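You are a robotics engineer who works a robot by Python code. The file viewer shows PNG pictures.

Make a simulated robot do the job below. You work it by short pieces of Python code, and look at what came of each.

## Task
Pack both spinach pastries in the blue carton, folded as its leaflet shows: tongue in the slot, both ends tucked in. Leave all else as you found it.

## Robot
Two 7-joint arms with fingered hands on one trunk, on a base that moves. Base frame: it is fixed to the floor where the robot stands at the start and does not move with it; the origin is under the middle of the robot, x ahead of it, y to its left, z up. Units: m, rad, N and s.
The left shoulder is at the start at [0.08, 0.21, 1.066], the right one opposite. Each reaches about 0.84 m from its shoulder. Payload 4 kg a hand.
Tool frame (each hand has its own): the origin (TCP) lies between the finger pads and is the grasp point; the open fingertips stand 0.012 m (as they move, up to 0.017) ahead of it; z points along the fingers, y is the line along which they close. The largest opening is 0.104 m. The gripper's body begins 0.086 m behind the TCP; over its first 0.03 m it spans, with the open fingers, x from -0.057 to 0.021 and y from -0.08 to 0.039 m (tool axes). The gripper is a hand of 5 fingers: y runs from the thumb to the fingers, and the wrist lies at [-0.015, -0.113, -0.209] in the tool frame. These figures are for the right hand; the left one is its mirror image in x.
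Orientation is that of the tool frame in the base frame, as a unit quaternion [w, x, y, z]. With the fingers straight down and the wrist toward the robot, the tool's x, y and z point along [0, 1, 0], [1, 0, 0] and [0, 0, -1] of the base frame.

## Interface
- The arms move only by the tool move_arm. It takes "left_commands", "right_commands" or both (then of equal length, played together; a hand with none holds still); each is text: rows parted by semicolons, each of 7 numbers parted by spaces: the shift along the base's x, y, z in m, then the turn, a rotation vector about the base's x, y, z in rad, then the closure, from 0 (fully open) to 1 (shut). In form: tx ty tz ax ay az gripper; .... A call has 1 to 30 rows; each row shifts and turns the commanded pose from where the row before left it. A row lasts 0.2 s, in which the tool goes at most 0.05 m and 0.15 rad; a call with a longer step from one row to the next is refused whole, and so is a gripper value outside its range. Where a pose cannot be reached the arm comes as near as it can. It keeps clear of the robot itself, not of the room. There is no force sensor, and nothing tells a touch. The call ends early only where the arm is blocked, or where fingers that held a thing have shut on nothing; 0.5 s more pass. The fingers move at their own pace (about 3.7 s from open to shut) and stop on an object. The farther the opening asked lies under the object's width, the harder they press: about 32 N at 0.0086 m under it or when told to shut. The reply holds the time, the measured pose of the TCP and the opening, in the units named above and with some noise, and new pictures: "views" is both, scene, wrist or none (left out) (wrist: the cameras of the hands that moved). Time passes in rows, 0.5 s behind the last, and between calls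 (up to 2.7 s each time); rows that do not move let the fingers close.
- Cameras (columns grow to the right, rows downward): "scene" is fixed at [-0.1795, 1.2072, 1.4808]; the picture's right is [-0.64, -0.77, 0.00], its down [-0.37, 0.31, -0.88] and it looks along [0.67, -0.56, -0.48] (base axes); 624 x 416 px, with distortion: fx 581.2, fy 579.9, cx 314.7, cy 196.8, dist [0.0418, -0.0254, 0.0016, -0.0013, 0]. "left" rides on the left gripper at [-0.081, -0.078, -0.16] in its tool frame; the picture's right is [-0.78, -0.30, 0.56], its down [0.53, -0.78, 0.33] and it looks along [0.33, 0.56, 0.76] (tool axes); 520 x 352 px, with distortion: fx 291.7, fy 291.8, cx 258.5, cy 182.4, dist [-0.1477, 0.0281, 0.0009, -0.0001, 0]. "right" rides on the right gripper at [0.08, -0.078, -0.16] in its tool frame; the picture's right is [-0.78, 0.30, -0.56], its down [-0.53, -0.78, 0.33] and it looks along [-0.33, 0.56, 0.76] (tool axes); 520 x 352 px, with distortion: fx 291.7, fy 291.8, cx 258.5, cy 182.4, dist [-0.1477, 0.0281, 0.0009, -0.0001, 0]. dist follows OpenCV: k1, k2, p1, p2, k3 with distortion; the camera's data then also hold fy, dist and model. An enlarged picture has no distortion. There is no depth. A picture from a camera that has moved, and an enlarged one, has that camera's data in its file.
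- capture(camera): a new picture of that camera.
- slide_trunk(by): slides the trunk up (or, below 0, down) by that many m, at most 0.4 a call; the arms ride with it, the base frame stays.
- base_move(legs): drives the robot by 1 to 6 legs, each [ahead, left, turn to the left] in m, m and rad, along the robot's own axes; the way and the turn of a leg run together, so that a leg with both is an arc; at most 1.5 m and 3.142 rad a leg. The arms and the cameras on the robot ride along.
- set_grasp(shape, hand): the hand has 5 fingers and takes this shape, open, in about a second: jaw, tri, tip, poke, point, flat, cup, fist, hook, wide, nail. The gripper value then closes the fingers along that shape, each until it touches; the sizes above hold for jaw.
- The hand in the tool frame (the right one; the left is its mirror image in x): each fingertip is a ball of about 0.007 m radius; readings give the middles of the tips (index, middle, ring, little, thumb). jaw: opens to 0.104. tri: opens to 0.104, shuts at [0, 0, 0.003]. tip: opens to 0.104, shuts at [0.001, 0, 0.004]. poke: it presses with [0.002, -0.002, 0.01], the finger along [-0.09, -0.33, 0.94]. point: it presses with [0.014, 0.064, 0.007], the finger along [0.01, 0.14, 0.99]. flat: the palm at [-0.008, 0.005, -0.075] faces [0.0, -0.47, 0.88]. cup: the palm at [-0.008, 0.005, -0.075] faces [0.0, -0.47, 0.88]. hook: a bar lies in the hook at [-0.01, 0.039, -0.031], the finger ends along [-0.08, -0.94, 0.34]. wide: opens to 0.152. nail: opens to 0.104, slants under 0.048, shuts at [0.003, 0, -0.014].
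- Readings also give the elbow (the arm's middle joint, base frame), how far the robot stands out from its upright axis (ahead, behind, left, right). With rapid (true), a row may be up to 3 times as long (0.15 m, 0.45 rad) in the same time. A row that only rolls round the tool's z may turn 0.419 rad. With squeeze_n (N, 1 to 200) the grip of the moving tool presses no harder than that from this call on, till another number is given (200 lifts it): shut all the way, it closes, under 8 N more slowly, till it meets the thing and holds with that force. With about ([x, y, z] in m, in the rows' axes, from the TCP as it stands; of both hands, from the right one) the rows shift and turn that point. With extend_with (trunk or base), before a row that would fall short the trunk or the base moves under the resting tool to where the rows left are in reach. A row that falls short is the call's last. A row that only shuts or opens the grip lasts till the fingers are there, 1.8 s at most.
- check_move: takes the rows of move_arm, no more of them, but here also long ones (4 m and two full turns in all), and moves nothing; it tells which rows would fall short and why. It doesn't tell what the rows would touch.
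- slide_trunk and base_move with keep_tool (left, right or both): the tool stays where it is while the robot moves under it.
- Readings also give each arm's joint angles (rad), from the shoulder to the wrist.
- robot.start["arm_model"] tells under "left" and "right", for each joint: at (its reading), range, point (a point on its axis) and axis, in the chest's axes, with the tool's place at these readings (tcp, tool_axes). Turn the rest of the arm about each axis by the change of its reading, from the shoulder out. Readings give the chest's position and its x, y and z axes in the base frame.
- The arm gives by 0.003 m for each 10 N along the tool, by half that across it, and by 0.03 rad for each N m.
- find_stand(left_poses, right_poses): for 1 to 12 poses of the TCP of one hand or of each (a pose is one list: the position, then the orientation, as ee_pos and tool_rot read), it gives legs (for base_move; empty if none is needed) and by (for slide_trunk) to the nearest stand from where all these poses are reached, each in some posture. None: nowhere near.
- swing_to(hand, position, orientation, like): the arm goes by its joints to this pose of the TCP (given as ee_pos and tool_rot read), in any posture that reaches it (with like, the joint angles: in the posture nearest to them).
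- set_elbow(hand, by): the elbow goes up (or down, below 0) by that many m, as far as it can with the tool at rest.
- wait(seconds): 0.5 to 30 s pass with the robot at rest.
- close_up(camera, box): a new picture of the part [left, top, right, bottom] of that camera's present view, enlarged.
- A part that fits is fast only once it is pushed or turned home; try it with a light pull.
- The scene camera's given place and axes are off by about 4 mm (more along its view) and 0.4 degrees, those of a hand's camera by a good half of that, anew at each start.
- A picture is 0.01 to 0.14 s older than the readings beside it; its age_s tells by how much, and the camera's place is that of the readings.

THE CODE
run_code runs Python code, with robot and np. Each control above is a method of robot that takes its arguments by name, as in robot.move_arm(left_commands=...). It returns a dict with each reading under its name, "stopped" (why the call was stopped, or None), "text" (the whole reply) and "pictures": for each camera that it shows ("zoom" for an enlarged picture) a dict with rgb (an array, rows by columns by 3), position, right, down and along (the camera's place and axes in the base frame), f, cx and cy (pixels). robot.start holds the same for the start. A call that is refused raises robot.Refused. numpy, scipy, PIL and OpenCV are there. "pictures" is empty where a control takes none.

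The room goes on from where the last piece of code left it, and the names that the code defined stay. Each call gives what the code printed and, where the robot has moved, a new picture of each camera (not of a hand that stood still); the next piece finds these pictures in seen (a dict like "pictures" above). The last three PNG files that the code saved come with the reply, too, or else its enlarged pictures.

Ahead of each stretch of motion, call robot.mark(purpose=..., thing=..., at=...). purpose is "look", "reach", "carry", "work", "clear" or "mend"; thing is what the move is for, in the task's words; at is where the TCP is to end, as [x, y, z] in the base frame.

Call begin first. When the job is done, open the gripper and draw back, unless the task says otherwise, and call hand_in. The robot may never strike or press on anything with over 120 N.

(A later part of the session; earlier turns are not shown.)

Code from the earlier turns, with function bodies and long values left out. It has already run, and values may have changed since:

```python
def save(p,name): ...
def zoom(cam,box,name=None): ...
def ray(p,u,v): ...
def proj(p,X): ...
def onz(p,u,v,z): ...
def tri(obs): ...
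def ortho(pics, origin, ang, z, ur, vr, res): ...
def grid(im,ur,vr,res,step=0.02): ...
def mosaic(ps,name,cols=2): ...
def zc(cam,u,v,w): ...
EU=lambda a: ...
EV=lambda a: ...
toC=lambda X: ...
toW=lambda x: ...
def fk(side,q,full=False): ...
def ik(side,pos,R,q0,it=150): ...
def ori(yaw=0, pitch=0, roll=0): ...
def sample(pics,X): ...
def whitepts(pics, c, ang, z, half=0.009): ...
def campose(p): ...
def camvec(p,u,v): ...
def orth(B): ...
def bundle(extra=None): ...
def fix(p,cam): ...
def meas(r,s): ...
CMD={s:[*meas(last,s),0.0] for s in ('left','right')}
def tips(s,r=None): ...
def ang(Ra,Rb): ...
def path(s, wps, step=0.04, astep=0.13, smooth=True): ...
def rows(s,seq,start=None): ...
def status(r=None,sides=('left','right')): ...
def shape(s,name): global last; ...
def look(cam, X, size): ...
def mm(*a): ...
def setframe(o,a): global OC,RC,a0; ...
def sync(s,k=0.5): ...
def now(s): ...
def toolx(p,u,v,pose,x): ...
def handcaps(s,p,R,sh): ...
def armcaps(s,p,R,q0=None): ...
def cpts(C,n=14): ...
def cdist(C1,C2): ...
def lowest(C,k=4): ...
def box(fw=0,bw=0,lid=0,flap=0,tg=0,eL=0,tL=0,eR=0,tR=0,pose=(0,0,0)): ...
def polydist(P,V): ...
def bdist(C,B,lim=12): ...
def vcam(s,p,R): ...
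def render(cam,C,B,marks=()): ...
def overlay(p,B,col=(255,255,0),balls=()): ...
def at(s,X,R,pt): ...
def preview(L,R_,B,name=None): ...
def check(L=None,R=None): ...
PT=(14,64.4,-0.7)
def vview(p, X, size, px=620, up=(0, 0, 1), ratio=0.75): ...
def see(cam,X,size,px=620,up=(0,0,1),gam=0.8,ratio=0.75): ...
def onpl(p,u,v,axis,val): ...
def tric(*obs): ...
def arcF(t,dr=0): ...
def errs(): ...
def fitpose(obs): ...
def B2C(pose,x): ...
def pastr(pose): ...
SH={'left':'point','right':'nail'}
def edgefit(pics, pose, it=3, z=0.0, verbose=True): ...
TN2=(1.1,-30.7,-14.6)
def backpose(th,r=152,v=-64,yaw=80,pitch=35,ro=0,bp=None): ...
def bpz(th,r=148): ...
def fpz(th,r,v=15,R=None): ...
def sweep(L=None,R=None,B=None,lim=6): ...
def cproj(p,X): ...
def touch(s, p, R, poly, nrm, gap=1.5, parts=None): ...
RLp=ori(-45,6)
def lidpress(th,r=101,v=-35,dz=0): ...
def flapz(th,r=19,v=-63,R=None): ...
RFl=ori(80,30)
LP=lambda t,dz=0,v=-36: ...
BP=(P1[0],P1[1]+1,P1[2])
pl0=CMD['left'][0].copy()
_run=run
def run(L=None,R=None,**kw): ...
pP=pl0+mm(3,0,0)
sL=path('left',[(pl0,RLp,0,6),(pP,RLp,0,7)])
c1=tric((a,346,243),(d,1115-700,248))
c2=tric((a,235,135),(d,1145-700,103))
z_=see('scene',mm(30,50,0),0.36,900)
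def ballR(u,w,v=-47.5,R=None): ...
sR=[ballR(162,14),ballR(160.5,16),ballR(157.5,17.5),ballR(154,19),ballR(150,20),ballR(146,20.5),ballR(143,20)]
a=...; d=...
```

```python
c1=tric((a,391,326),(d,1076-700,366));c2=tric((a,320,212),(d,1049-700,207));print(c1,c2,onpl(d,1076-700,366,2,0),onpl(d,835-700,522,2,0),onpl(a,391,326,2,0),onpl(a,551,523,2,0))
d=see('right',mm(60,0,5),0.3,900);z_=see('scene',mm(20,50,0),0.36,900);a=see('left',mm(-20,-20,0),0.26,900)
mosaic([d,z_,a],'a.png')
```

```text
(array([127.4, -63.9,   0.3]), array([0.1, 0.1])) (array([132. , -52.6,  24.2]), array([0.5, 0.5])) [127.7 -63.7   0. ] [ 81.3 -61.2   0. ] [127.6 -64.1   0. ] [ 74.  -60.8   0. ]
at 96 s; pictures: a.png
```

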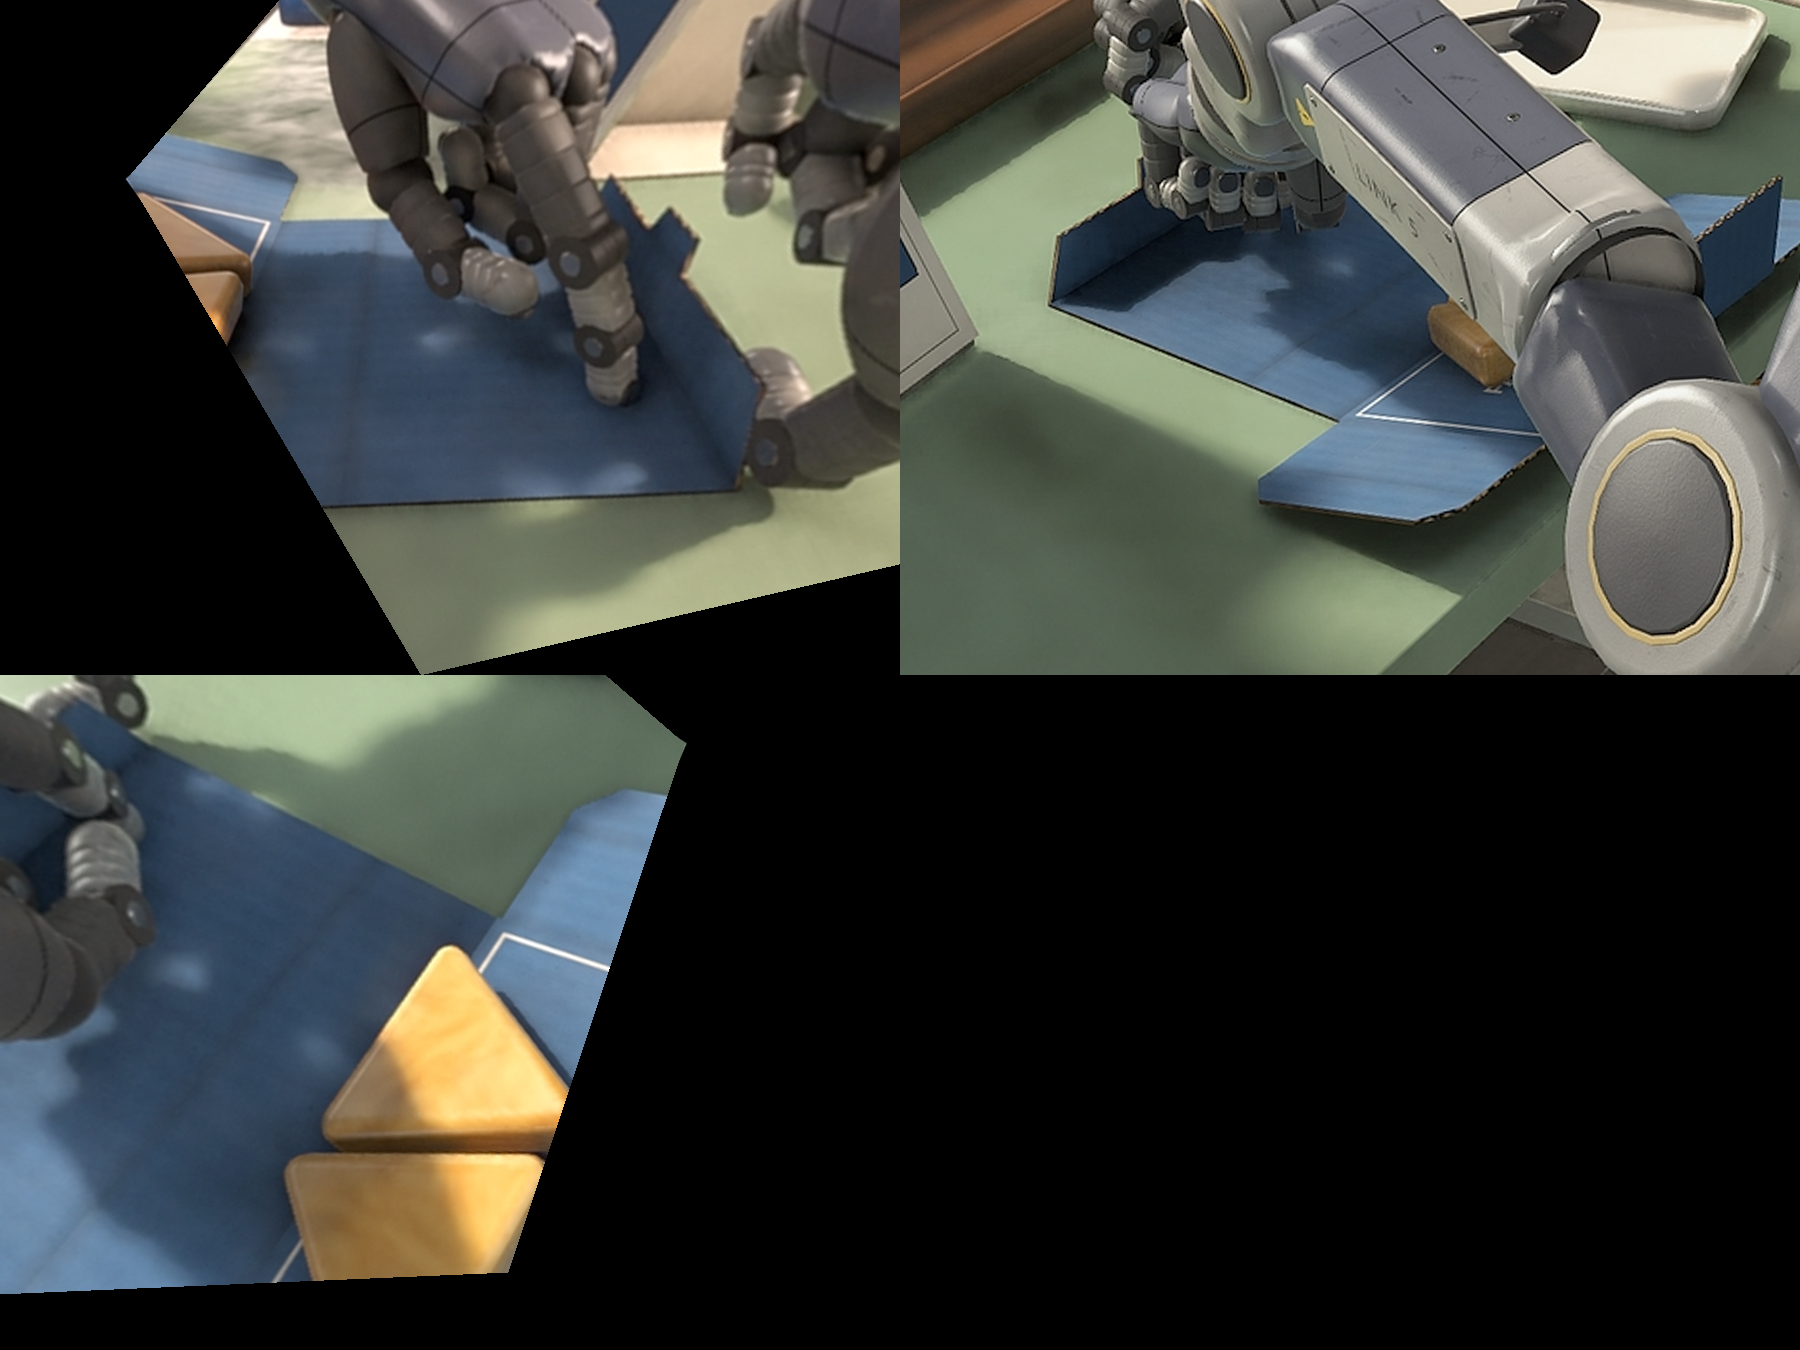

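```python
BP=(-64.1,26.9,-3.3)
RF2=ori(83,26)
def polar(al,rho,v=-61,R=None,u0=196.5,w0=0):
    c=B2C(BP,(u0+rho*np.cos(np.radians(al)),v,w0+rho*np.sin(np.radians(al))));R=RF2 if R is None else R
    return (at('right',c,R,TN2),R,0.56)
HL=handcaps('left',*now('left'),'point')
for t in (100,110,120,130): print(t,bdist(HL,box(75,0,0,t,pose=BP),8))
pl0=CMD['left'][0].copy()
als=[(54,26),(56,28.5),(63,29),(71,29),(79,29),(87,29),(95,29),(101,29)]
sR=[polar(a_,r_,v=-62) for a_,r_ in als]
sL=path('left',[(pl0+mm(0,0,-3),None,0,2)])
sweep(None,sR,lambda i:box(75,0,0,als[i][0]+18,pose=BP))
if check(sL,sR):
    r=run(sL,sR);errs()
    a=see('left',mm(125,-55,10),0.12,700);d=see('right',mm(125,-45,10),0.12,700)
    mosaic([overlay(x,box(75,0,0,118,pose=BP)) for x in (a,d)],'a.png')
```

```text
100 {'lid': (-1.3, 'l_idx2'), 'tg': (7.9, 'l_lit0')}
110 {'lid': (-1.3, 'l_idx2'), 'tg': (4.4, 'l_lit0')}
120 {'lid': (-1.3, 'l_idx2'), 'flap': (5.5, 'l_idx1'), 'tg': (1.3, 'l_ring0')}
130 {'lid': (-1.3, 'l_idx2'), 'flap': (1.7, 'l_idx2'), 'tg': (-0.3, 'l_ring0')}
0 {'flap': (-0.1, 'r_th2')}
1 {'flap': (0.7, 'r_th2')}
2 {'flap': (0.8, 'r_th2')}
3 {'flap': (0.7, 'r_th2')}
4 {'flap': (0.6, 'r_th2')}
5 {'flap': (0.5, 'r_th2')}
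6 {'flap': (0.4, 'r_th2')}
7 {'flap': (0.4, 'r_th2')}
min LR (10.1, 'l_palm', 'r_idx1', 7) end q {'left': array([ 0.56,  0.42, -0.98,  1.45,  0.68, -0.97, -0.46]), 'right': array([ 0.11,  0.77, -0.43,  0.72,  1.41, -1.25, -1.55])}
every row is in reach
t 98.1 stopped None
left pos [73.  25.2 -3.8] err [ 0.5 -2.   5.7] rot [-0.022 -0.015 -0.002] w 0.0957 q [0.628, 0.476, -1.112, 1.45, 0.702, -0.932, -0.393]
  tool tips [[-14.4, 63.2, -0.5], [9.3, -7.1, -57.1], [24.8, -10.6, -62.7], [37.6, -9.3, -66.6], [-17.5, 31.1, -27.2]]
  tips [[107.1, -29.3, 5.0], [69.6, 42.2, 51.9], [77.6, 56.1, 56.9], [87.3, 64.6, 60.9], [80.0, -6.4, 27.3]]
right pos [129.3 -11.3  29.6] err [1.1 1.1 0.8] rot [ 0.002 -0.004  0.001] w 0.0458 q [0.051, 0.749, -0.258, 0.73, 1.292, -1.3, -1.56]
  tool tips [[1.3, 29.6, -14.0], [-8.9, -4.1, -47.4], [-25.3, -7.2, -54.7], [-35.6, -7.6, -62.2], [1.1, -31.7, -15.0]]
  tips [[130.4, 9.1, 55.2], [135.0, -36.7, 70.4], [150.5, -44.7, 75.7], [160.3, -49.5, 82.3], [124.0, -46.0, 29.1]]
errL [-0.6169 -2.3187  5.9539] errR [0.9805 1.6834 1.2443]
at 98 s; pictures: scene, right, a.png
```

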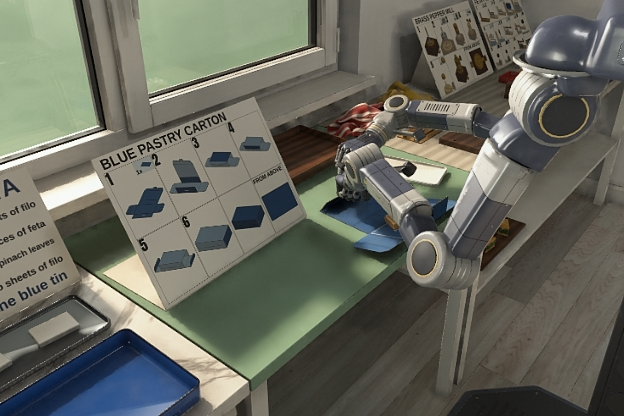

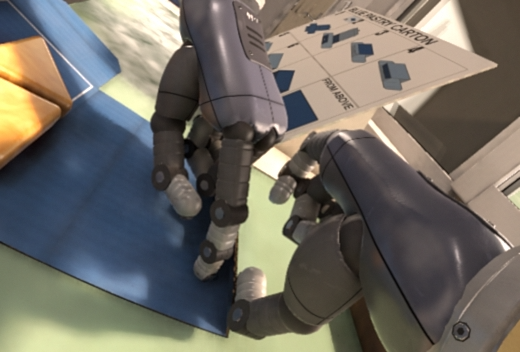

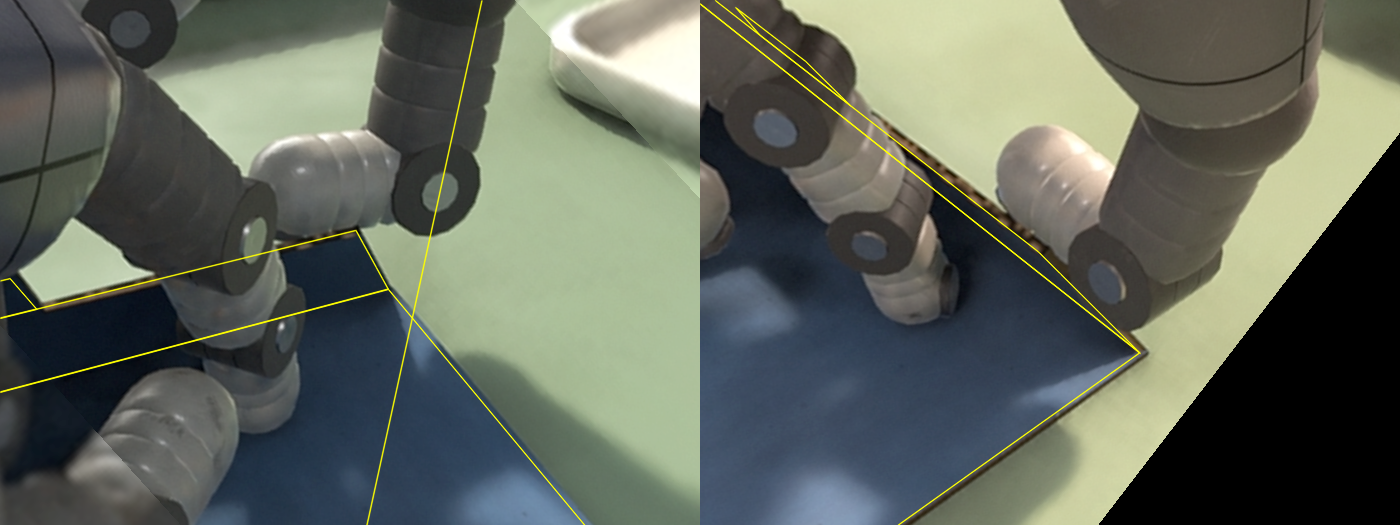

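```python
BP=(-63.8,26.5,-3.3)
pl0=CMD['left'][0].copy()
pl1=pl0+mm(-18,3,0)
back=[polar(a_,r_,v=-62) for a_,r_ in [(88,28.5),(70,28),(52,27.5),(40,27)]]
als=[(50,28),(63,29),(77,29),(91,29),(102,28.5),(111,27.5),(119,26.5),(126,25.5),(131,25),(133,25),(133,25),(133,25)]
sR=back+[back[-1]]*7+[polar(a_,r_,v=-62) for a_,r_ in als]
sL=path('left',[(pl0,None,0,4),(pl0+mm(0,0,11),None,0,2),(pl1+mm(0,0,11),None,0,2),(pl1,None,0,3)])
print(cdist(handcaps('left',now('left')[0]+mm(-18,3,0),RLp,'point'),handcaps('right',*sR[-1][:2],'nail')),bdist(handcaps('left',now('left')[0]+mm(-18,3,0),RLp,'point'),box(75,0,0,145,pose=BP)),bdist(handcaps('right',*sR[-1][:2],'nail'),box(75,0,0,155,pose=BP)))
```

```text
(15.8, 'l_palm', 'r_idx0') {'lid': (-3.3, 'l_idx2'), 'tg': (11.4, 'l_ring0')} {'lid': (6.4, 'r_th1'), 'flap': (0.4, 'r_th2')}
at 98 s; pictures: none, as the robot has not moved
```

```python
if check(sL,sR):
    r=run(sL,sR);errs()
    a=see('left',mm(115,-50,10),0.12,700);d=see('right',mm(115,-45,10),0.12,700)
    mosaic([overlay(x,box(75,0,0,153,pose=BP)) for x in (a,d)],'a.png')
```

```text
every row is in reach
t 103.2 stopped None
left pos [55.9 27.6 -2.6] err [ 1.4 -2.6  6.9] rot [-0.021 -0.018  0.   ] w 0.0 q [0.695, 0.405, -1.131, 1.52, 0.658, -0.963, -0.415]
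  tool tips [[-14.3, 62.8, 0.5], [9.3, -7.1, -57.1], [24.8, -10.6, -62.7], [37.6, -9.3, -66.6], [-17.5, 31.1, -27.2]]
  tips [[89.9, -26.5, 5.3], [52.2, 44.6, 53.1], [60.2, 58.5, 58.1], [69.8, 67.0, 62.2], [62.8, -4.0, 28.5]]
right pos [116.1 -12.6  19.5] err [-1.  -0.5  0.9] rot [ 0.002 -0.     0.   ] w 0.0462 q [0.054, 0.698, -0.253, 0.777, 1.276, -1.3, -1.562]
  tool tips [[1.3, 29.6, -14.0], [-8.9, -4.1, -47.4], [-25.3, -7.2, -54.7], [-35.6, -7.6, -62.2], [2.1, -30.4, -15.1]]
  tips [[117.2, 7.8, 45.1], [121.9, -38.1, 60.3], [137.5, -46.0, 65.5], [147.2, -50.9, 72.0], [109.8, -46.1, 19.7]]
errL [ 0.7256 -3.5799  4.1972] errR [-0.4053  0.2093  0.4783]
at 103 s; pictures: scene, right, left, a.png
```

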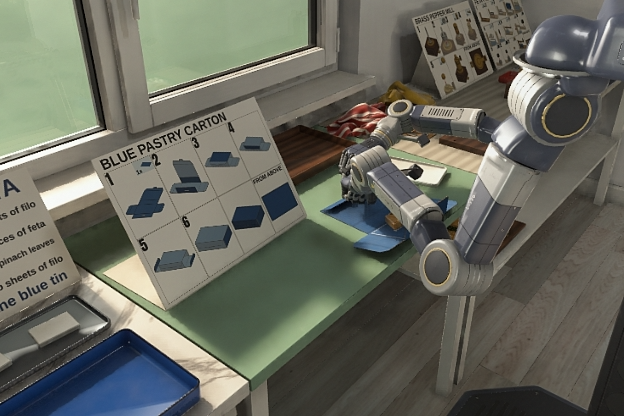

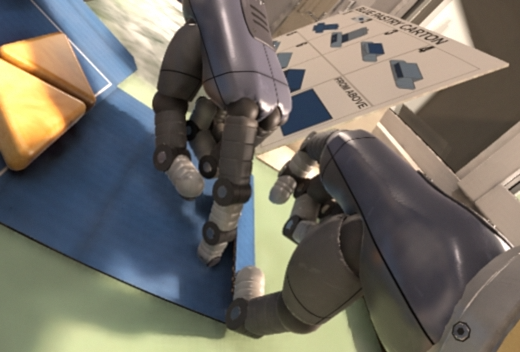

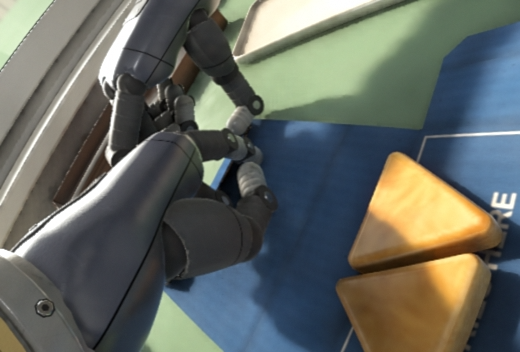

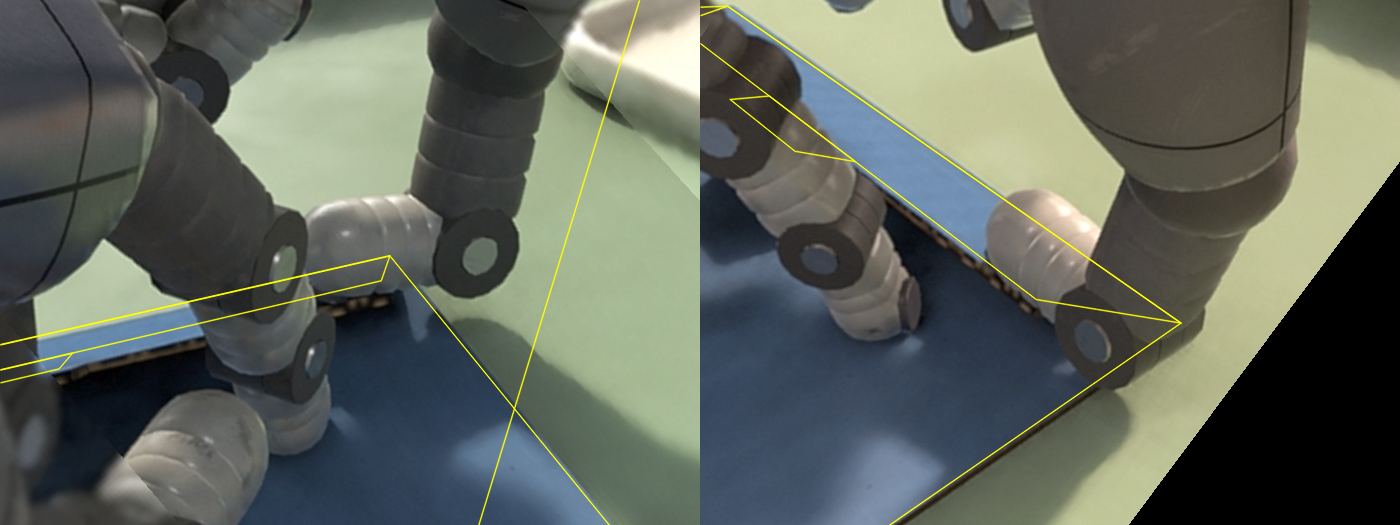

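```python
print(tric((a,392,303),(d,1038-700,316)),onpl(a,405,290,2,0),onpl(a,612,505,2,0),onpl(d,1105-700,387,2,0),onpl(d,910-700,519,2,0))
sR=[polar(a_,r_,v=-62) for a_,r_ in [(122,26.5),(105,28),(86,29),(68,30),(56,32)]]
r=run(R=sR);errs()
a=see('left',mm(120,-30,10),0.14,700);d=see('right',mm(125,-20,15),0.14,700);z_=see('scene',mm(125,70,15),0.14,700)
mosaic([overlay(x,box(75,0,0,93,pose=BP)) for x in (a,d,z_)],'a.png')
```

```text
(array([104.5, -52.2,   8.3]), array([0.8, 0.8])) [116.4 -61.6   0. ] [ 53.8 -62.7   0. ] [107.4 -65.1   0. ] [ 68.6 -62.2   0. ]
t 104.7 stopped None
right pos [151.8 -10.9  27.8] err [-0.1  3.2  1. ] rot [ 0.006 -0.003 -0.   ] w 0.0446 q [0.019, 0.85, -0.227, 0.552, 1.306, -1.288, -1.637]
  tool tips [[1.3, 29.6, -14.0], [-8.9, -4.1, -47.4], [-25.3, -7.2, -54.7], [-35.6, -7.6, -62.2], [1.2, -29.8, -14.0]]
  tips [[152.9, 9.4, 53.5], [157.5, -36.5, 68.5], [173.0, -44.5, 73.7], [182.8, -49.4, 80.3], [146.6, -43.4, 27.1]]
errL [ 1.0346 -3.4878  4.3748] errR [-0.8225  2.3592  0.1804]
at 105 s; pictures: scene, right, a.png
```

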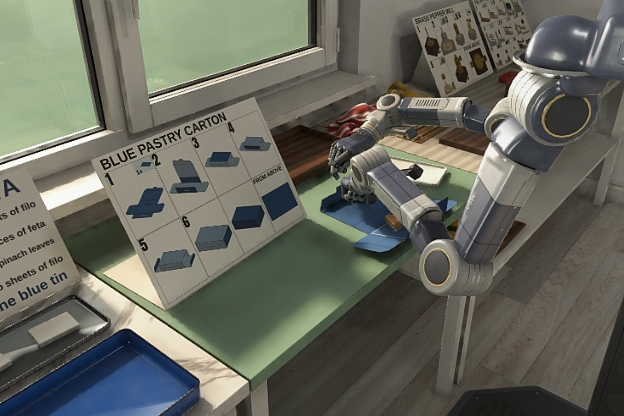

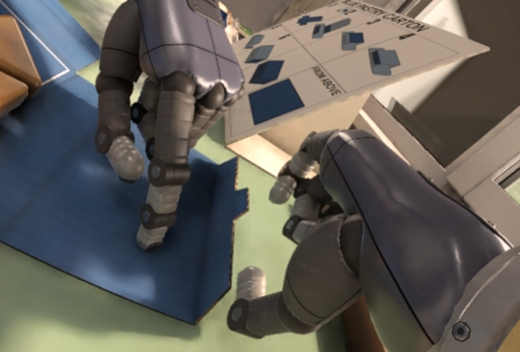

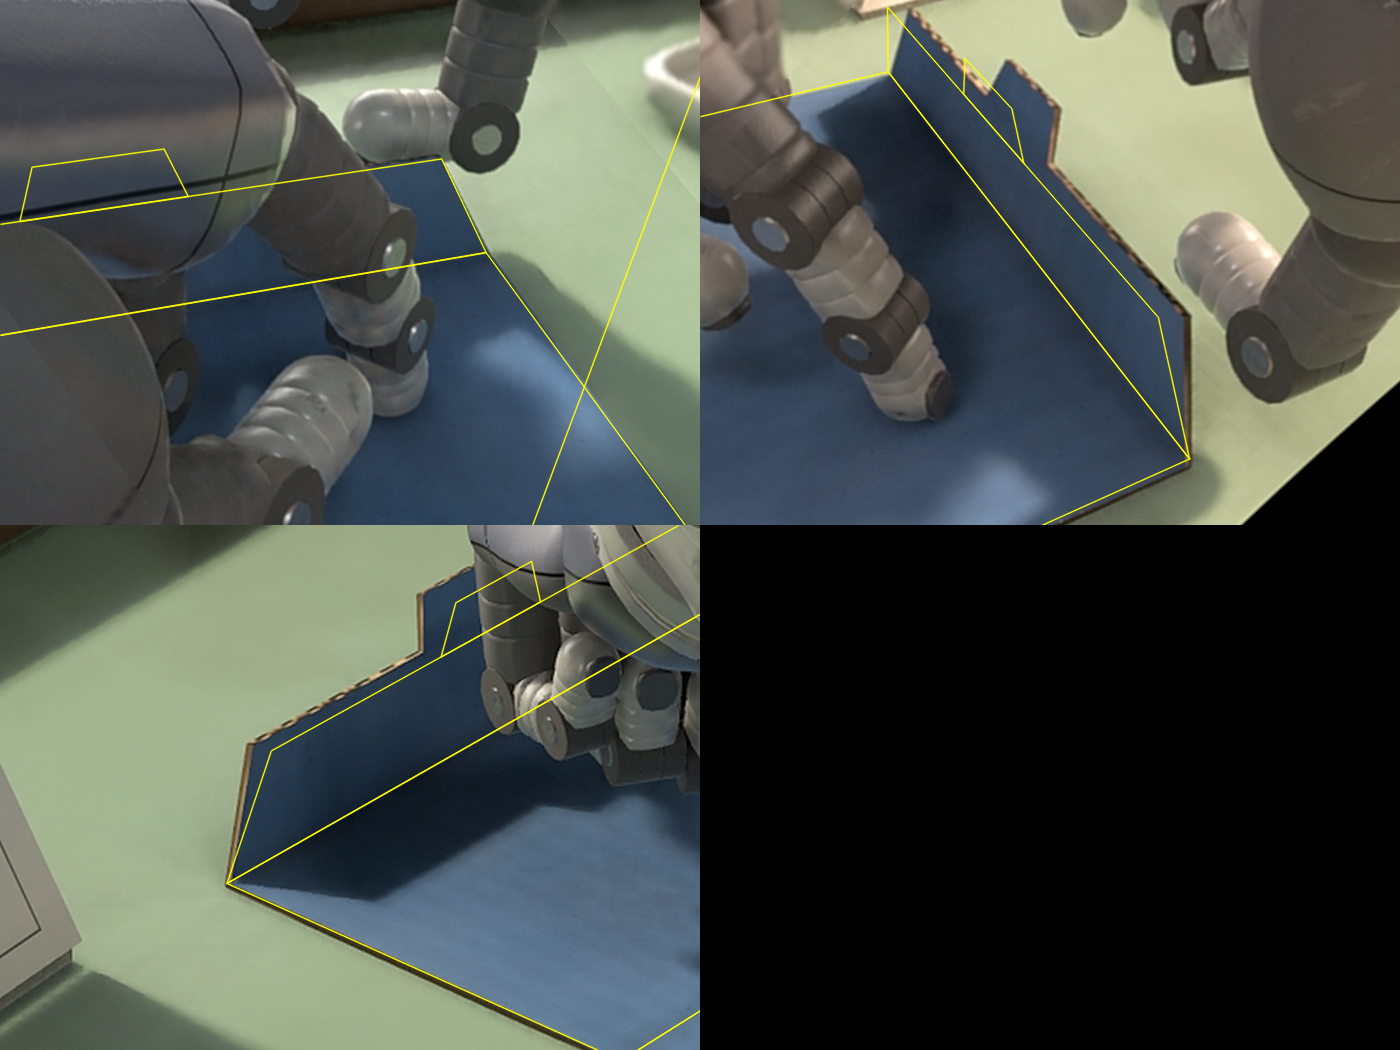

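```python
als=[(66,29.5),(80,29),(94,28.5),(107,27.5),(119,26.5),(129,25.3),(137,24.5),(143,23.8),(146,23.5)]
sR=[polar(a_,r_,v=-62.5) for a_,r_ in als]
r=run(R=sR);errs()
d=see('right',mm(115,-45,10),0.12,700);z_=see('scene',mm(115,80,8),0.1,700)
last=robot.wait(seconds=8)
sR=[polar(a_,r_,v=-62.5) for a_,r_ in [(137,24.5),(122,26.5),(105,28),(86,29),(70,30),(60,32)]]
r=run(R=sR);errs()
e=see('right',mm(125,-20,15),0.14,700);f_=see('scene',mm(125,80,15),0.1,700)
mosaic([overlay(x,box(75,0,0,172,pose=BP)) for x in (d,z_)]+[overlay(x,box(75,0,0,93,pose=BP)) for x in (e,f_)],'a.png')
```

```text
t 107.0 stopped None
right pos [113.1 -12.   14.5] err [-1.4  0.5  1.1] rot [ 0.002 -0.002 -0.   ] w 0.0455 q [0.051, 0.684, -0.243, 0.784, 1.267, -1.3, -1.567]
  tool tips [[1.3, 29.6, -14.0], [-8.9, -4.1, -47.4], [-25.3, -7.2, -54.7], [-35.6, -7.6, -62.2], [0.8, -30.6, -15.0]]
  tips [[114.3, 8.4, 40.1], [118.9, -37.4, 55.3], [134.4, -45.4, 60.5], [144.2, -50.3, 67.1], [108.2, -45.7, 14.5]]
errL [ 0.7631 -3.7187  4.912 ] errR [-1.1963  1.3853  0.5052]
t 116.7 stopped None
right pos [147.8 -13.3  29. ] err [-2.2  1.2  1. ] rot [ 0.002 -0.     0.   ] w 0.0459 q [0.023, 0.84, -0.216, 0.567, 1.295, -1.297, -1.63]
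  tool tips [[1.3, 29.6, -14.0], [-8.9, -4.1, -47.4], [-25.3, -7.2, -54.7], [-35.6, -7.6, -62.2], [1.2, -31.5, -14.9]]
  tips [[149.0, 7.1, 54.6], [153.6, -38.8, 69.8], [169.2, -46.7, 75.0], [178.9, -51.6, 81.5], [142.3, -47.8, 28.5]]
errL [ 0.859  -3.5768  4.696 ] errR [-1.7238  1.3432  1.0856]
at 117 s; pictures: scene, a.png
```

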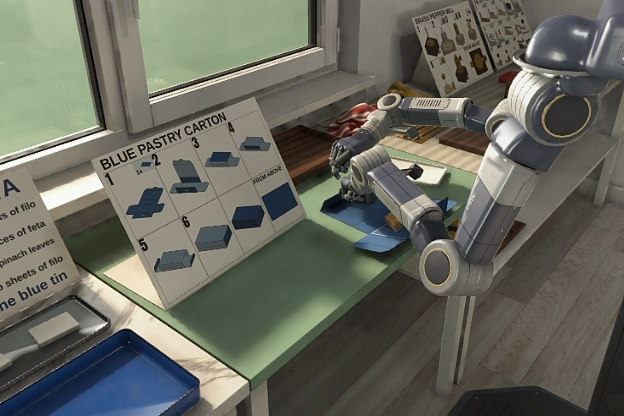

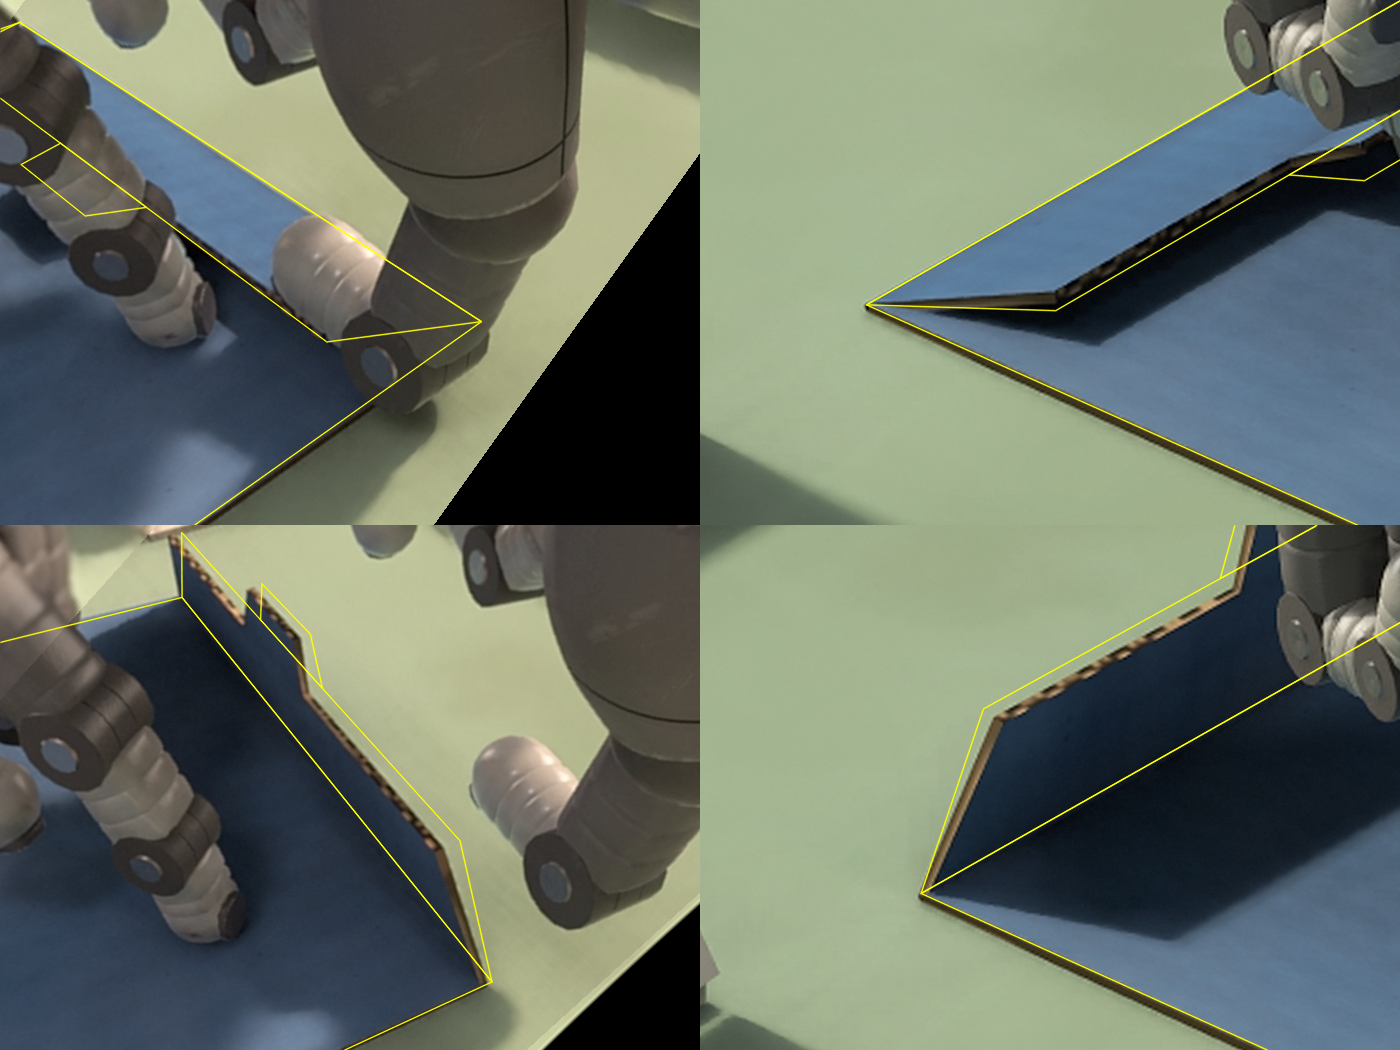

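```python
from scipy.optimize import minimize
def simt(pathb,ratio,f0=102,anv=103):
    x=np.array([f0,0.]);out=[]
    def segd(p,a,b):
        t=np.clip((p-a)@(b-a)/((b-a)@(b-a)),0,1);return np.linalg.norm(p-a-t*(b-a))
    def E(x,c):
        f,t=np.radians(x);root=25.8*np.array([np.cos(f),np.sin(f)]);d=np.array([np.cos(f+t),np.sin(f+t)]);n=np.array([d[1],-d[0]]);nf=np.array([np.sin(f),-np.cos(f)])
        e=0.5*118*(f-np.radians(f0))**2+0.5*5000*max(0,f-np.radians(anv))**2+ratio*140*(0.26*np.log(np.cosh(t/0.26))*0.8+0.06*t*t)
        for a,b in ((root+0.9*n,root+0.9*n+10.3*d),(0.9*nf,root+0.9*nf)): e+=0.5*8*max(0,8.2-segd(c,a,b))**2
        return e
    P=np.concatenate([np.linspace(a,b,12,endpoint=False) for a,b in zip(pathb[:-1],pathb[1:])]+[pathb[-1:]])
    for i,c in enumerate(P):
        x=minimize(E,x,args=(c,),method='L-BFGS-B',bounds=[(x[0]-6,x[0]+6),(x[1]-12,x[1]+12)]).x
        if i%12==0: out.append(tuple(np.round(x).astype(int)))
    return out
pb=np.array([(6,33),(0,34),(-5,35.5),(-10,35),(-13.5,32),(-14,28),(-12,25),(-8,23.5),(-3,23.5),(0,24)],float)
for ra in (0.1,0.2,0.4,1.0):
    for off in ((0,0),(-2,1.5),(2,-1.5)): print(ra,off,simt(pb+off,ra))
RLa=ori(-75,9);pLa=at('left',B2C(BP,(184,40,7)),RLa,PT)
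RT=ori(80,6)
def tz(u,w,v=0): return (at('right',B2C(BP,(196.5+u,v,w)),RT,PT),RT,0)
ims=[]
for c,t in ((pb[0],0),(pb[5],125)): ims+=preview((pLa,RLa,'point'),(*tz(*c)[:2],'point'),box(75,0,0,102,t,pose=BP))
mosaic(ims,'a.png',3)
```

```text
0.1 (0, 0) [(102, 0), (103, 10), (104, 38), (103, 64), (103, 94), (96, 122), (90, 142), (83, 159), (74, 171), (67, 173)]
0.1 (-2, 1.5) [(102, 0), (103, 18), (103, 40), (103, 58), (103, 80), (102, 107), (95, 129), (87, 148), (78, 160), (72, 162)]
0.1 (2, -1.5) [(102, 0), (103, 0), (104, 33), (104, 74), (95, 115), (91, 135), (87, 153), (80, 171), (70, 182), (63, 183)]
0.2 (0, 0) [(102, 0), (104, 8), (104, 33), (104, 61), (103, 90), (95, 120), (88, 138), (80, 152), (70, 161), (64, 162)]
0.2 (-2, 1.5) [(102, 0), (104, 15), (104, 37), (104, 56), (103, 79), (103, 105), (93, 127), (84, 142), (75, 152), (69, 153)]
0.2 (2, -1.5) [(102, 0), (103, 0), (105, 26), (104, 65), (94, 112), (89, 132), (84, 148), (76, 161), (66, 170), (60, 170)]
0.4 (0, 0) [(102, 0), (104, 5), (105, 26), (105, 54), (104, 85), (94, 118), (96, 35), (92, 0), (80, 0), (73, 0)]
0.4 (-2, 1.5) [(102, 0), (104, 11), (105, 31), (104, 53), (104, 75), (103, 101), (81, 106), (96, 0), (85, 0), (78, 0)]
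0.4 (2, -1.5) [(102, 0), (103, 0), (105, 18), (106, 52), (97, 107), (76, 108), (97, 0), (87, 0), (74, 0), (67, 0)]
1.0 (0, 0) [(102, 0), (104, 3), (107, 14), (108, 36), (107, 68), (103, 103), (100, 9), (92, 0), (80, 0), (73, 0)]
1.0 (-2, 1.5) [(102, 0), (105, 7), (107, 19), (107, 40), (106, 65), (104, 91), (82, 97), (96, 0), (85, 0), (78, 0)]
1.0 (2, -1.5) [(102, 0), (103, 0), (106, 9), (109, 26), (107, 69), (83, 69), (97, 0), (87, 0), (74, 0), (67, 0)]
L (array([ 0.57,  0.83, -0.99,  0.88,  1.47, -1.21, -1.38]), 0.0, 0.8) [(-0.3, 'l_idx2'), (14.5, 'l_mid1'), (14.8, 'l_th1')] {'lid': (-0.3, 'l_idx2'), 'flap': (-0.2, 'l_idx1')} {'leaflet': (-1.7, 'l_lit1')}
R (array([ 0.1 ,  0.85, -0.49,  0.79,  1.07, -1.29, -1.25]), 0.0, 0.72) [(25.7, 'r_idx2'), (42.9, 'r_idx1'), (43.7, 'r_th1')] {'flap': (6.5, 'r_idx2'), 'tg': (5.4, 'r_idx2')} {}
  LR (34.6, 'l_idx1', 'r_idx2')
L (array([ 0.57,  0.83, -0.99,  0.88,  1.47, -1.21, -1.38]), 0.0, 0.8) [(-0.3, 'l_idx2'), (14.5, 'l_mid1'), (14.8, 'l_th1')] {'lid': (-0.3, 'l_idx2'), 'flap': (-0.2, 'l_idx1')} {'leaflet': (-1.7, 'l_lit1')}
R (array([ 0.13,  0.78, -0.52,  0.9 ,  1.04, -1.3 , -1.21]), 0.0, 0.7) [(20.7, 'r_idx2'), (37.9, 'r_idx1'), (38.7, 'r_th1')] {'flap': (1.8, 'r_idx2'), 'tg': (0.9, 'r_idx2')} {}
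  LR (29.8, 'l_idx2', 'r_idx2')
at 117 s; pictures: a.png
```

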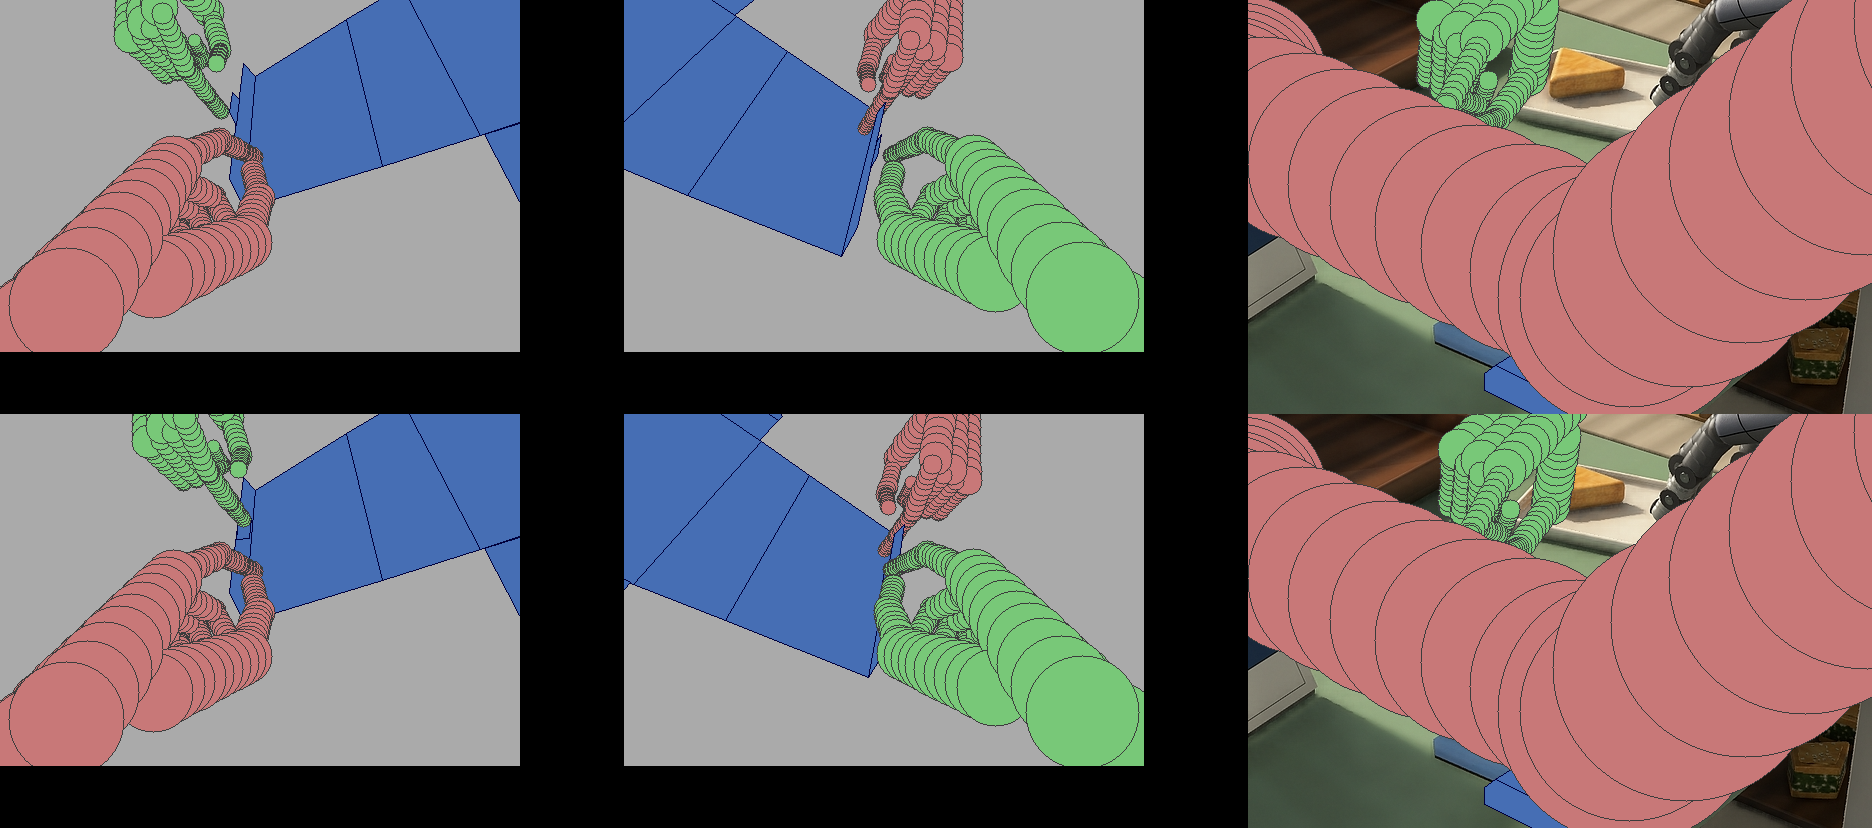

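```python
RLa=ori(-48,6);pLa=at('left',B2C(BP,(185,34,7)),RLa,PT)
preview((pLa,RLa,'point'),(*tz(*pb[5])[:2],'point'),box(75,0,0,102,125,pose=BP))
pl0=CMD['left'][0].copy();pr0=CMD['right'][0].copy();LOFF=mm(0,3,0)
pA=pLa+LOFF
sL=path('left',[(pl0+mm(0,0,12),None,0,2),(pA+mm(-18,-4,3),RLa,0,4),(pA+mm(0,0,2),RLa,0,2),(pA+mm(0,0,-6),RLa,0,2)])
sR=path('right',[(pr0+mm(6,-8,14),None,0.56,2),(tz(20,50)[0],RT,0.56,8)])
sweep(sL,sR,box(75,0,0,102,0,pose=BP))
robot.mark(purpose='reach',thing='tongue of the blue carton',at=toW(tz(*pb[0])[0]).tolist())
if check(sL,sR):
    r=run(sL,sR);shape('right','point');SH['right']='point'
    r=run(R=path('right',[(tz(9,34)[0],RT,0,3)]));errs()
    a=see('left',mm(128,15,25),0.08,700);d=see('right',mm(128,15,25),0.08,700)
    mosaic([overlay(x,box(75,0,0,102,pose=BP),balls=[tips('right')[0]]) for x in (a,d)],'a.png')
```

```text
L (array([ 0.77,  0.56, -1.06,  1.36,  0.93, -1.03, -0.69]), 0.0, 0.98) [(-0.3, 'l_idx2'), (16.9, 'l_idx1'), (17.7, 'l_th1')] {'lid': (-0.3, 'l_idx2'), 'flap': (0.5, 'l_idx1')} {'leaflet': (23.2, 'l_lit0')}
R (array([ 0.13,  0.78, -0.52,  0.9 ,  1.04, -1.3 , -1.21]), 0.0, 0.7) [(20.7, 'r_idx2'), (37.9, 'r_idx1'), (38.7, 'r_th1')] {'flap': (1.8, 'r_idx2'), 'tg': (0.9, 'r_idx2')} {}
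  LR (22.6, 'l_idx1', 'r_idx2')
0 {'lid': (-1.3, 'l_idx2')} (-1.3, 'l_idx2')
1 {'lid': (2.7, 'l_idx2')}
2 {'lid': (2.7, 'l_idx2')}
3 {'lid': (2.7, 'l_idx2')}
4 {'lid': (2.7, 'l_idx2')}
5 {'lid': (2.7, 'l_idx2')}
6 {'lid': (2.4, 'l_idx2')}
7 {'lid': (1.7, 'l_idx2'), 'flap': (0.8, 'l_idx1')}
8 {'lid': (-1.1, 'l_idx2'), 'flap': (0.7, 'l_idx1')} (-1.1, 'l_idx2')
9 {'lid': (-6.3, 'l_idx2'), 'flap': (1.7, 'l_idx1')} (-6.3, 'l_idx2')
min LR (49.8, 'l_palm', 'r_idx1', 0) end q {'left': array([ 0.74,  0.52, -0.99,  1.35,  0.91, -1.05, -0.73]), 'right': array([ 0.18,  0.97, -0.77,  0.73,  1.31, -1.22, -1.22])}
every row is in reach
t 119.2 stopped None
left pos [ 89.4 108.1  -2. ] err [-1.  -1.6  4.5] rot [-0.013 -0.007  0.001] w 0.0 q [0.784, 0.545, -1.073, 1.37, 0.941, -1.019, -0.702]
  tool tips [[-14.0, 64.1, 0.7], [9.3, -7.1, -57.1], [24.8, -10.6, -62.7], [37.6, -9.3, -66.6], [-17.5, 31.1, -27.2]]
  tips [[121.7, 51.4, 5.0], [87.2, 124.7, 53.9], [95.9, 138.1, 59.0], [106.0, 146.1, 62.9], [95.0, 75.9, 28.8]]
right pos [153.2 -50.8  43.5] err [-1.8  0.5  1. ] rot [-0.002 -0.006  0.003] w 0.0459 q [0.073, 0.89, -0.421, 0.757, 1.031, -1.328, -1.267]
  tool tips [[1.3, 29.6, -14.0], [-8.9, -4.1, -47.4], [-25.3, -7.2, -54.7], [-35.6, -7.6, -62.2], [1.2, -31.5, -14.9]]
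  tips [[156.6, -23.0, 60.5], [160.1, -61.2, 90.3], [175.6, -67.8, 97.4], [185.5, -70.7, 104.8], [146.3, -83.0, 55.1]]
t 120.8 stopped None
right pos [153.6 -51.   43.7] err [-1.4  0.4  1.2] rot [-0.002 -0.006  0.003] w 0.0001 q [0.073, 0.89, -0.421, 0.757, 1.031, -1.326, -1.267]
  tool tips [[14.4, 66.0, -1.8], [-10.3, -6.9, -54.8], [-24.6, -10.3, -56.9], [-38.5, -10.2, -61.9], [19.2, 33.6, -27.7]]
  tips [[150.5, 15.9, 52.3], [161.2, -65.1, 97.6], [174.7, -71.1, 99.4], [188.3, -73.9, 104.5], [139.7, -17.6, 74.6]]
t 121.9 stopped None
right pos [142.9 -48.7  26.8] err [-1.1  2.   0.3] rot [-0.002 -0.006  0.003] w 0.0001 q [0.08, 0.836, -0.426, 0.798, 1.019, -1.311, -1.271]
  tool tips [[13.9, 63.2, -0.1], [-10.2, -6.4, -57.7], [-25.3, -10.1, -62.8], [-36.5, -10.1, -67.6], [18.4, 30.9, -26.5]]
  tips [[139.9, 15.6, 33.4], [150.5, -62.6, 83.6], [164.6, -69.3, 88.4], [175.5, -71.7, 93.3], [129.4, -18.0, 56.3]]
errL [-2.1047 -3.5166  3.5753] errR [-1.6134  1.435  -0.1371]
at 122 s; pictures: scene, right, left, a.png
```

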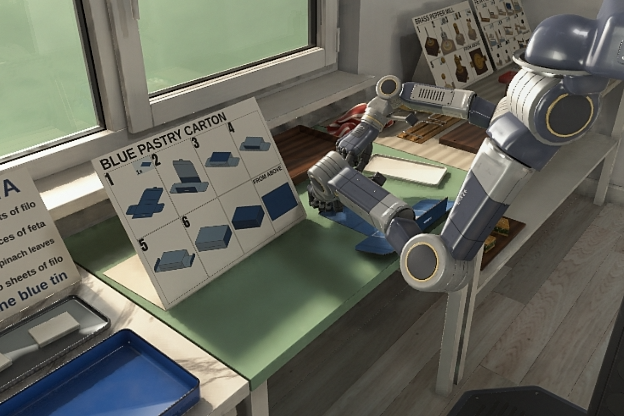

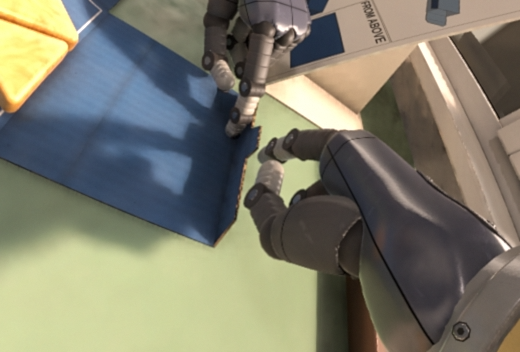

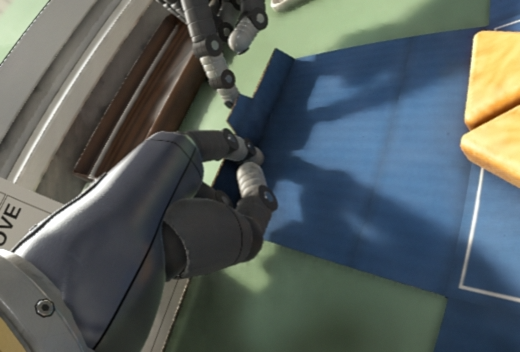

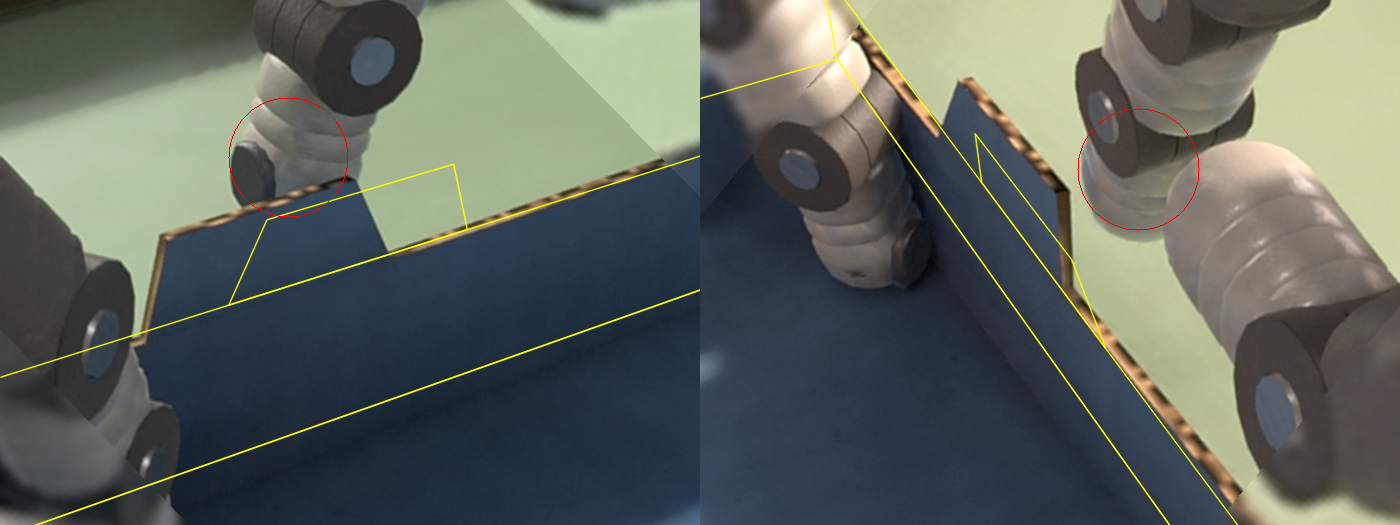

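```python
for o in (((352,181),(1057,191)),((167,238),(959,81)),((389,256),(1063,287)),((146,343),(940,132))): print(tric((a,*o[0]),(d,o[1][0]-700,o[1][1])))
SL=fix(seen['left'],'left');SR=fix(seen['right'],'right')
print(onpl(SR,215,246,2,0),onpl(SL,296,58,2,0),onpl(SL,489,26,2,0),onpl(SL,446,296,2,0),onpl(SR,108,12,2,0))
print(fitpose([((196.5,-79.7),onpl(SR,215,246,2,0)),((49.5,-79.7),onpl(SL,489,26,2,0)),((49.5,79.7),onpl(SL,446,296,2,0))]))
print(tric((a,293,165),(d,1140-700,180)))
```

```text
(array([128.5,  14.5,  35.5]), array([0.2, 0.2]))
(array([128.8,  37.9,  35.6]), array([0., 0.]))
(array([126.9,  10.5,  25. ]), array([0.2, 0.2]))
(array([127.8,  42.1,  24.9]), array([0.6, 0.6]))
[127.5 -52.7  -0. ] [125.1 -53.1   0. ] [-21.3 -48.9   0. ] [-16.3 109.2   0. ] [-16.6 108.1   0. ]
(-67.9, 31.4, -1.36)
(array([139.9,  15. ,  32.3]), array([0., 0.]))
at 122 s; pictures: none, as the robot has not moved
```

```python
BP=(-67.8,31.1,-1.4)
TOFF=mm(1.2,0,0.8)
def tz(u,w,v=0): return (at('right',B2C(BP,(196.5+u,v,w)),RT,PT)+TOFF,RT,0)
pb=np.array([(11.6,32.5),(6.5,33.5),(1.2,35.8),(-3.8,36.2),(-8,34),(-9.5,30),(-9.5,26.5),(-7.5,24),(-3,23.3),(0,23.8)])
for ra in (0.1,0.2,0.4): print(ra,simt(pb,ra,anv=92))
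robot.mark(purpose='work',thing='tongue of the blue carton',at=toW(tz(*pb[-1])[0]).tolist())
r=run(R=path('right',[(tz(*pb[0])[0],RT,0,2)]+[(tz(*c)[0],RT,0,2) for c in pb[1:5]]));errs()
a=see('left',mm(124,26,25),0.07,700);d=see('right',mm(124,26,25),0.07,700)
mosaic([overlay(x,box(75,0,0,93,90,pose=BP),balls=[tips('right')[0]]) for x in (a,d)],'a.png')
```

```text
0.1 [(96, 0), (93, 8), (93, 42), (93, 67), (92, 93), (90, 124), (87, 142), (82, 158), (74, 172), (67, 174)]
0.2 [(96, 0), (93, 7), (93, 37), (93, 63), (93, 90), (89, 120), (84, 137), (79, 151), (70, 162), (64, 163)]
0.4 [(96, 0), (93, 5), (95, 29), (94, 57), (93, 86), (88, 117), (76, 125), (91, 0), (80, 0), (73, 0)]
t 124.4 stopped None
right pos [125.4 -39.7  29.2] err [ 0.8 -0.7  1.9] rot [ 0.004 -0.007 -0.001] w 0.0001 q [0.087, 0.77, -0.435, 0.916, 0.991, -1.319, -1.208]
  tool tips [[12.8, 62.2, 0.0], [-10.2, -6.4, -57.7], [-25.3, -10.1, -62.8], [-36.5, -10.1, -67.6], [18.4, 30.9, -26.5]]
  tips [[123.5, 23.4, 36.0], [132.8, -53.9, 85.9], [146.9, -60.7, 90.7], [157.8, -63.2, 95.6], [111.9, -9.1, 58.9]]
errL [-2.1093 -2.6129  4.173 ] errR [-0.168  -0.456   1.8921]
at 125 s; pictures: scene, right, a.png
```

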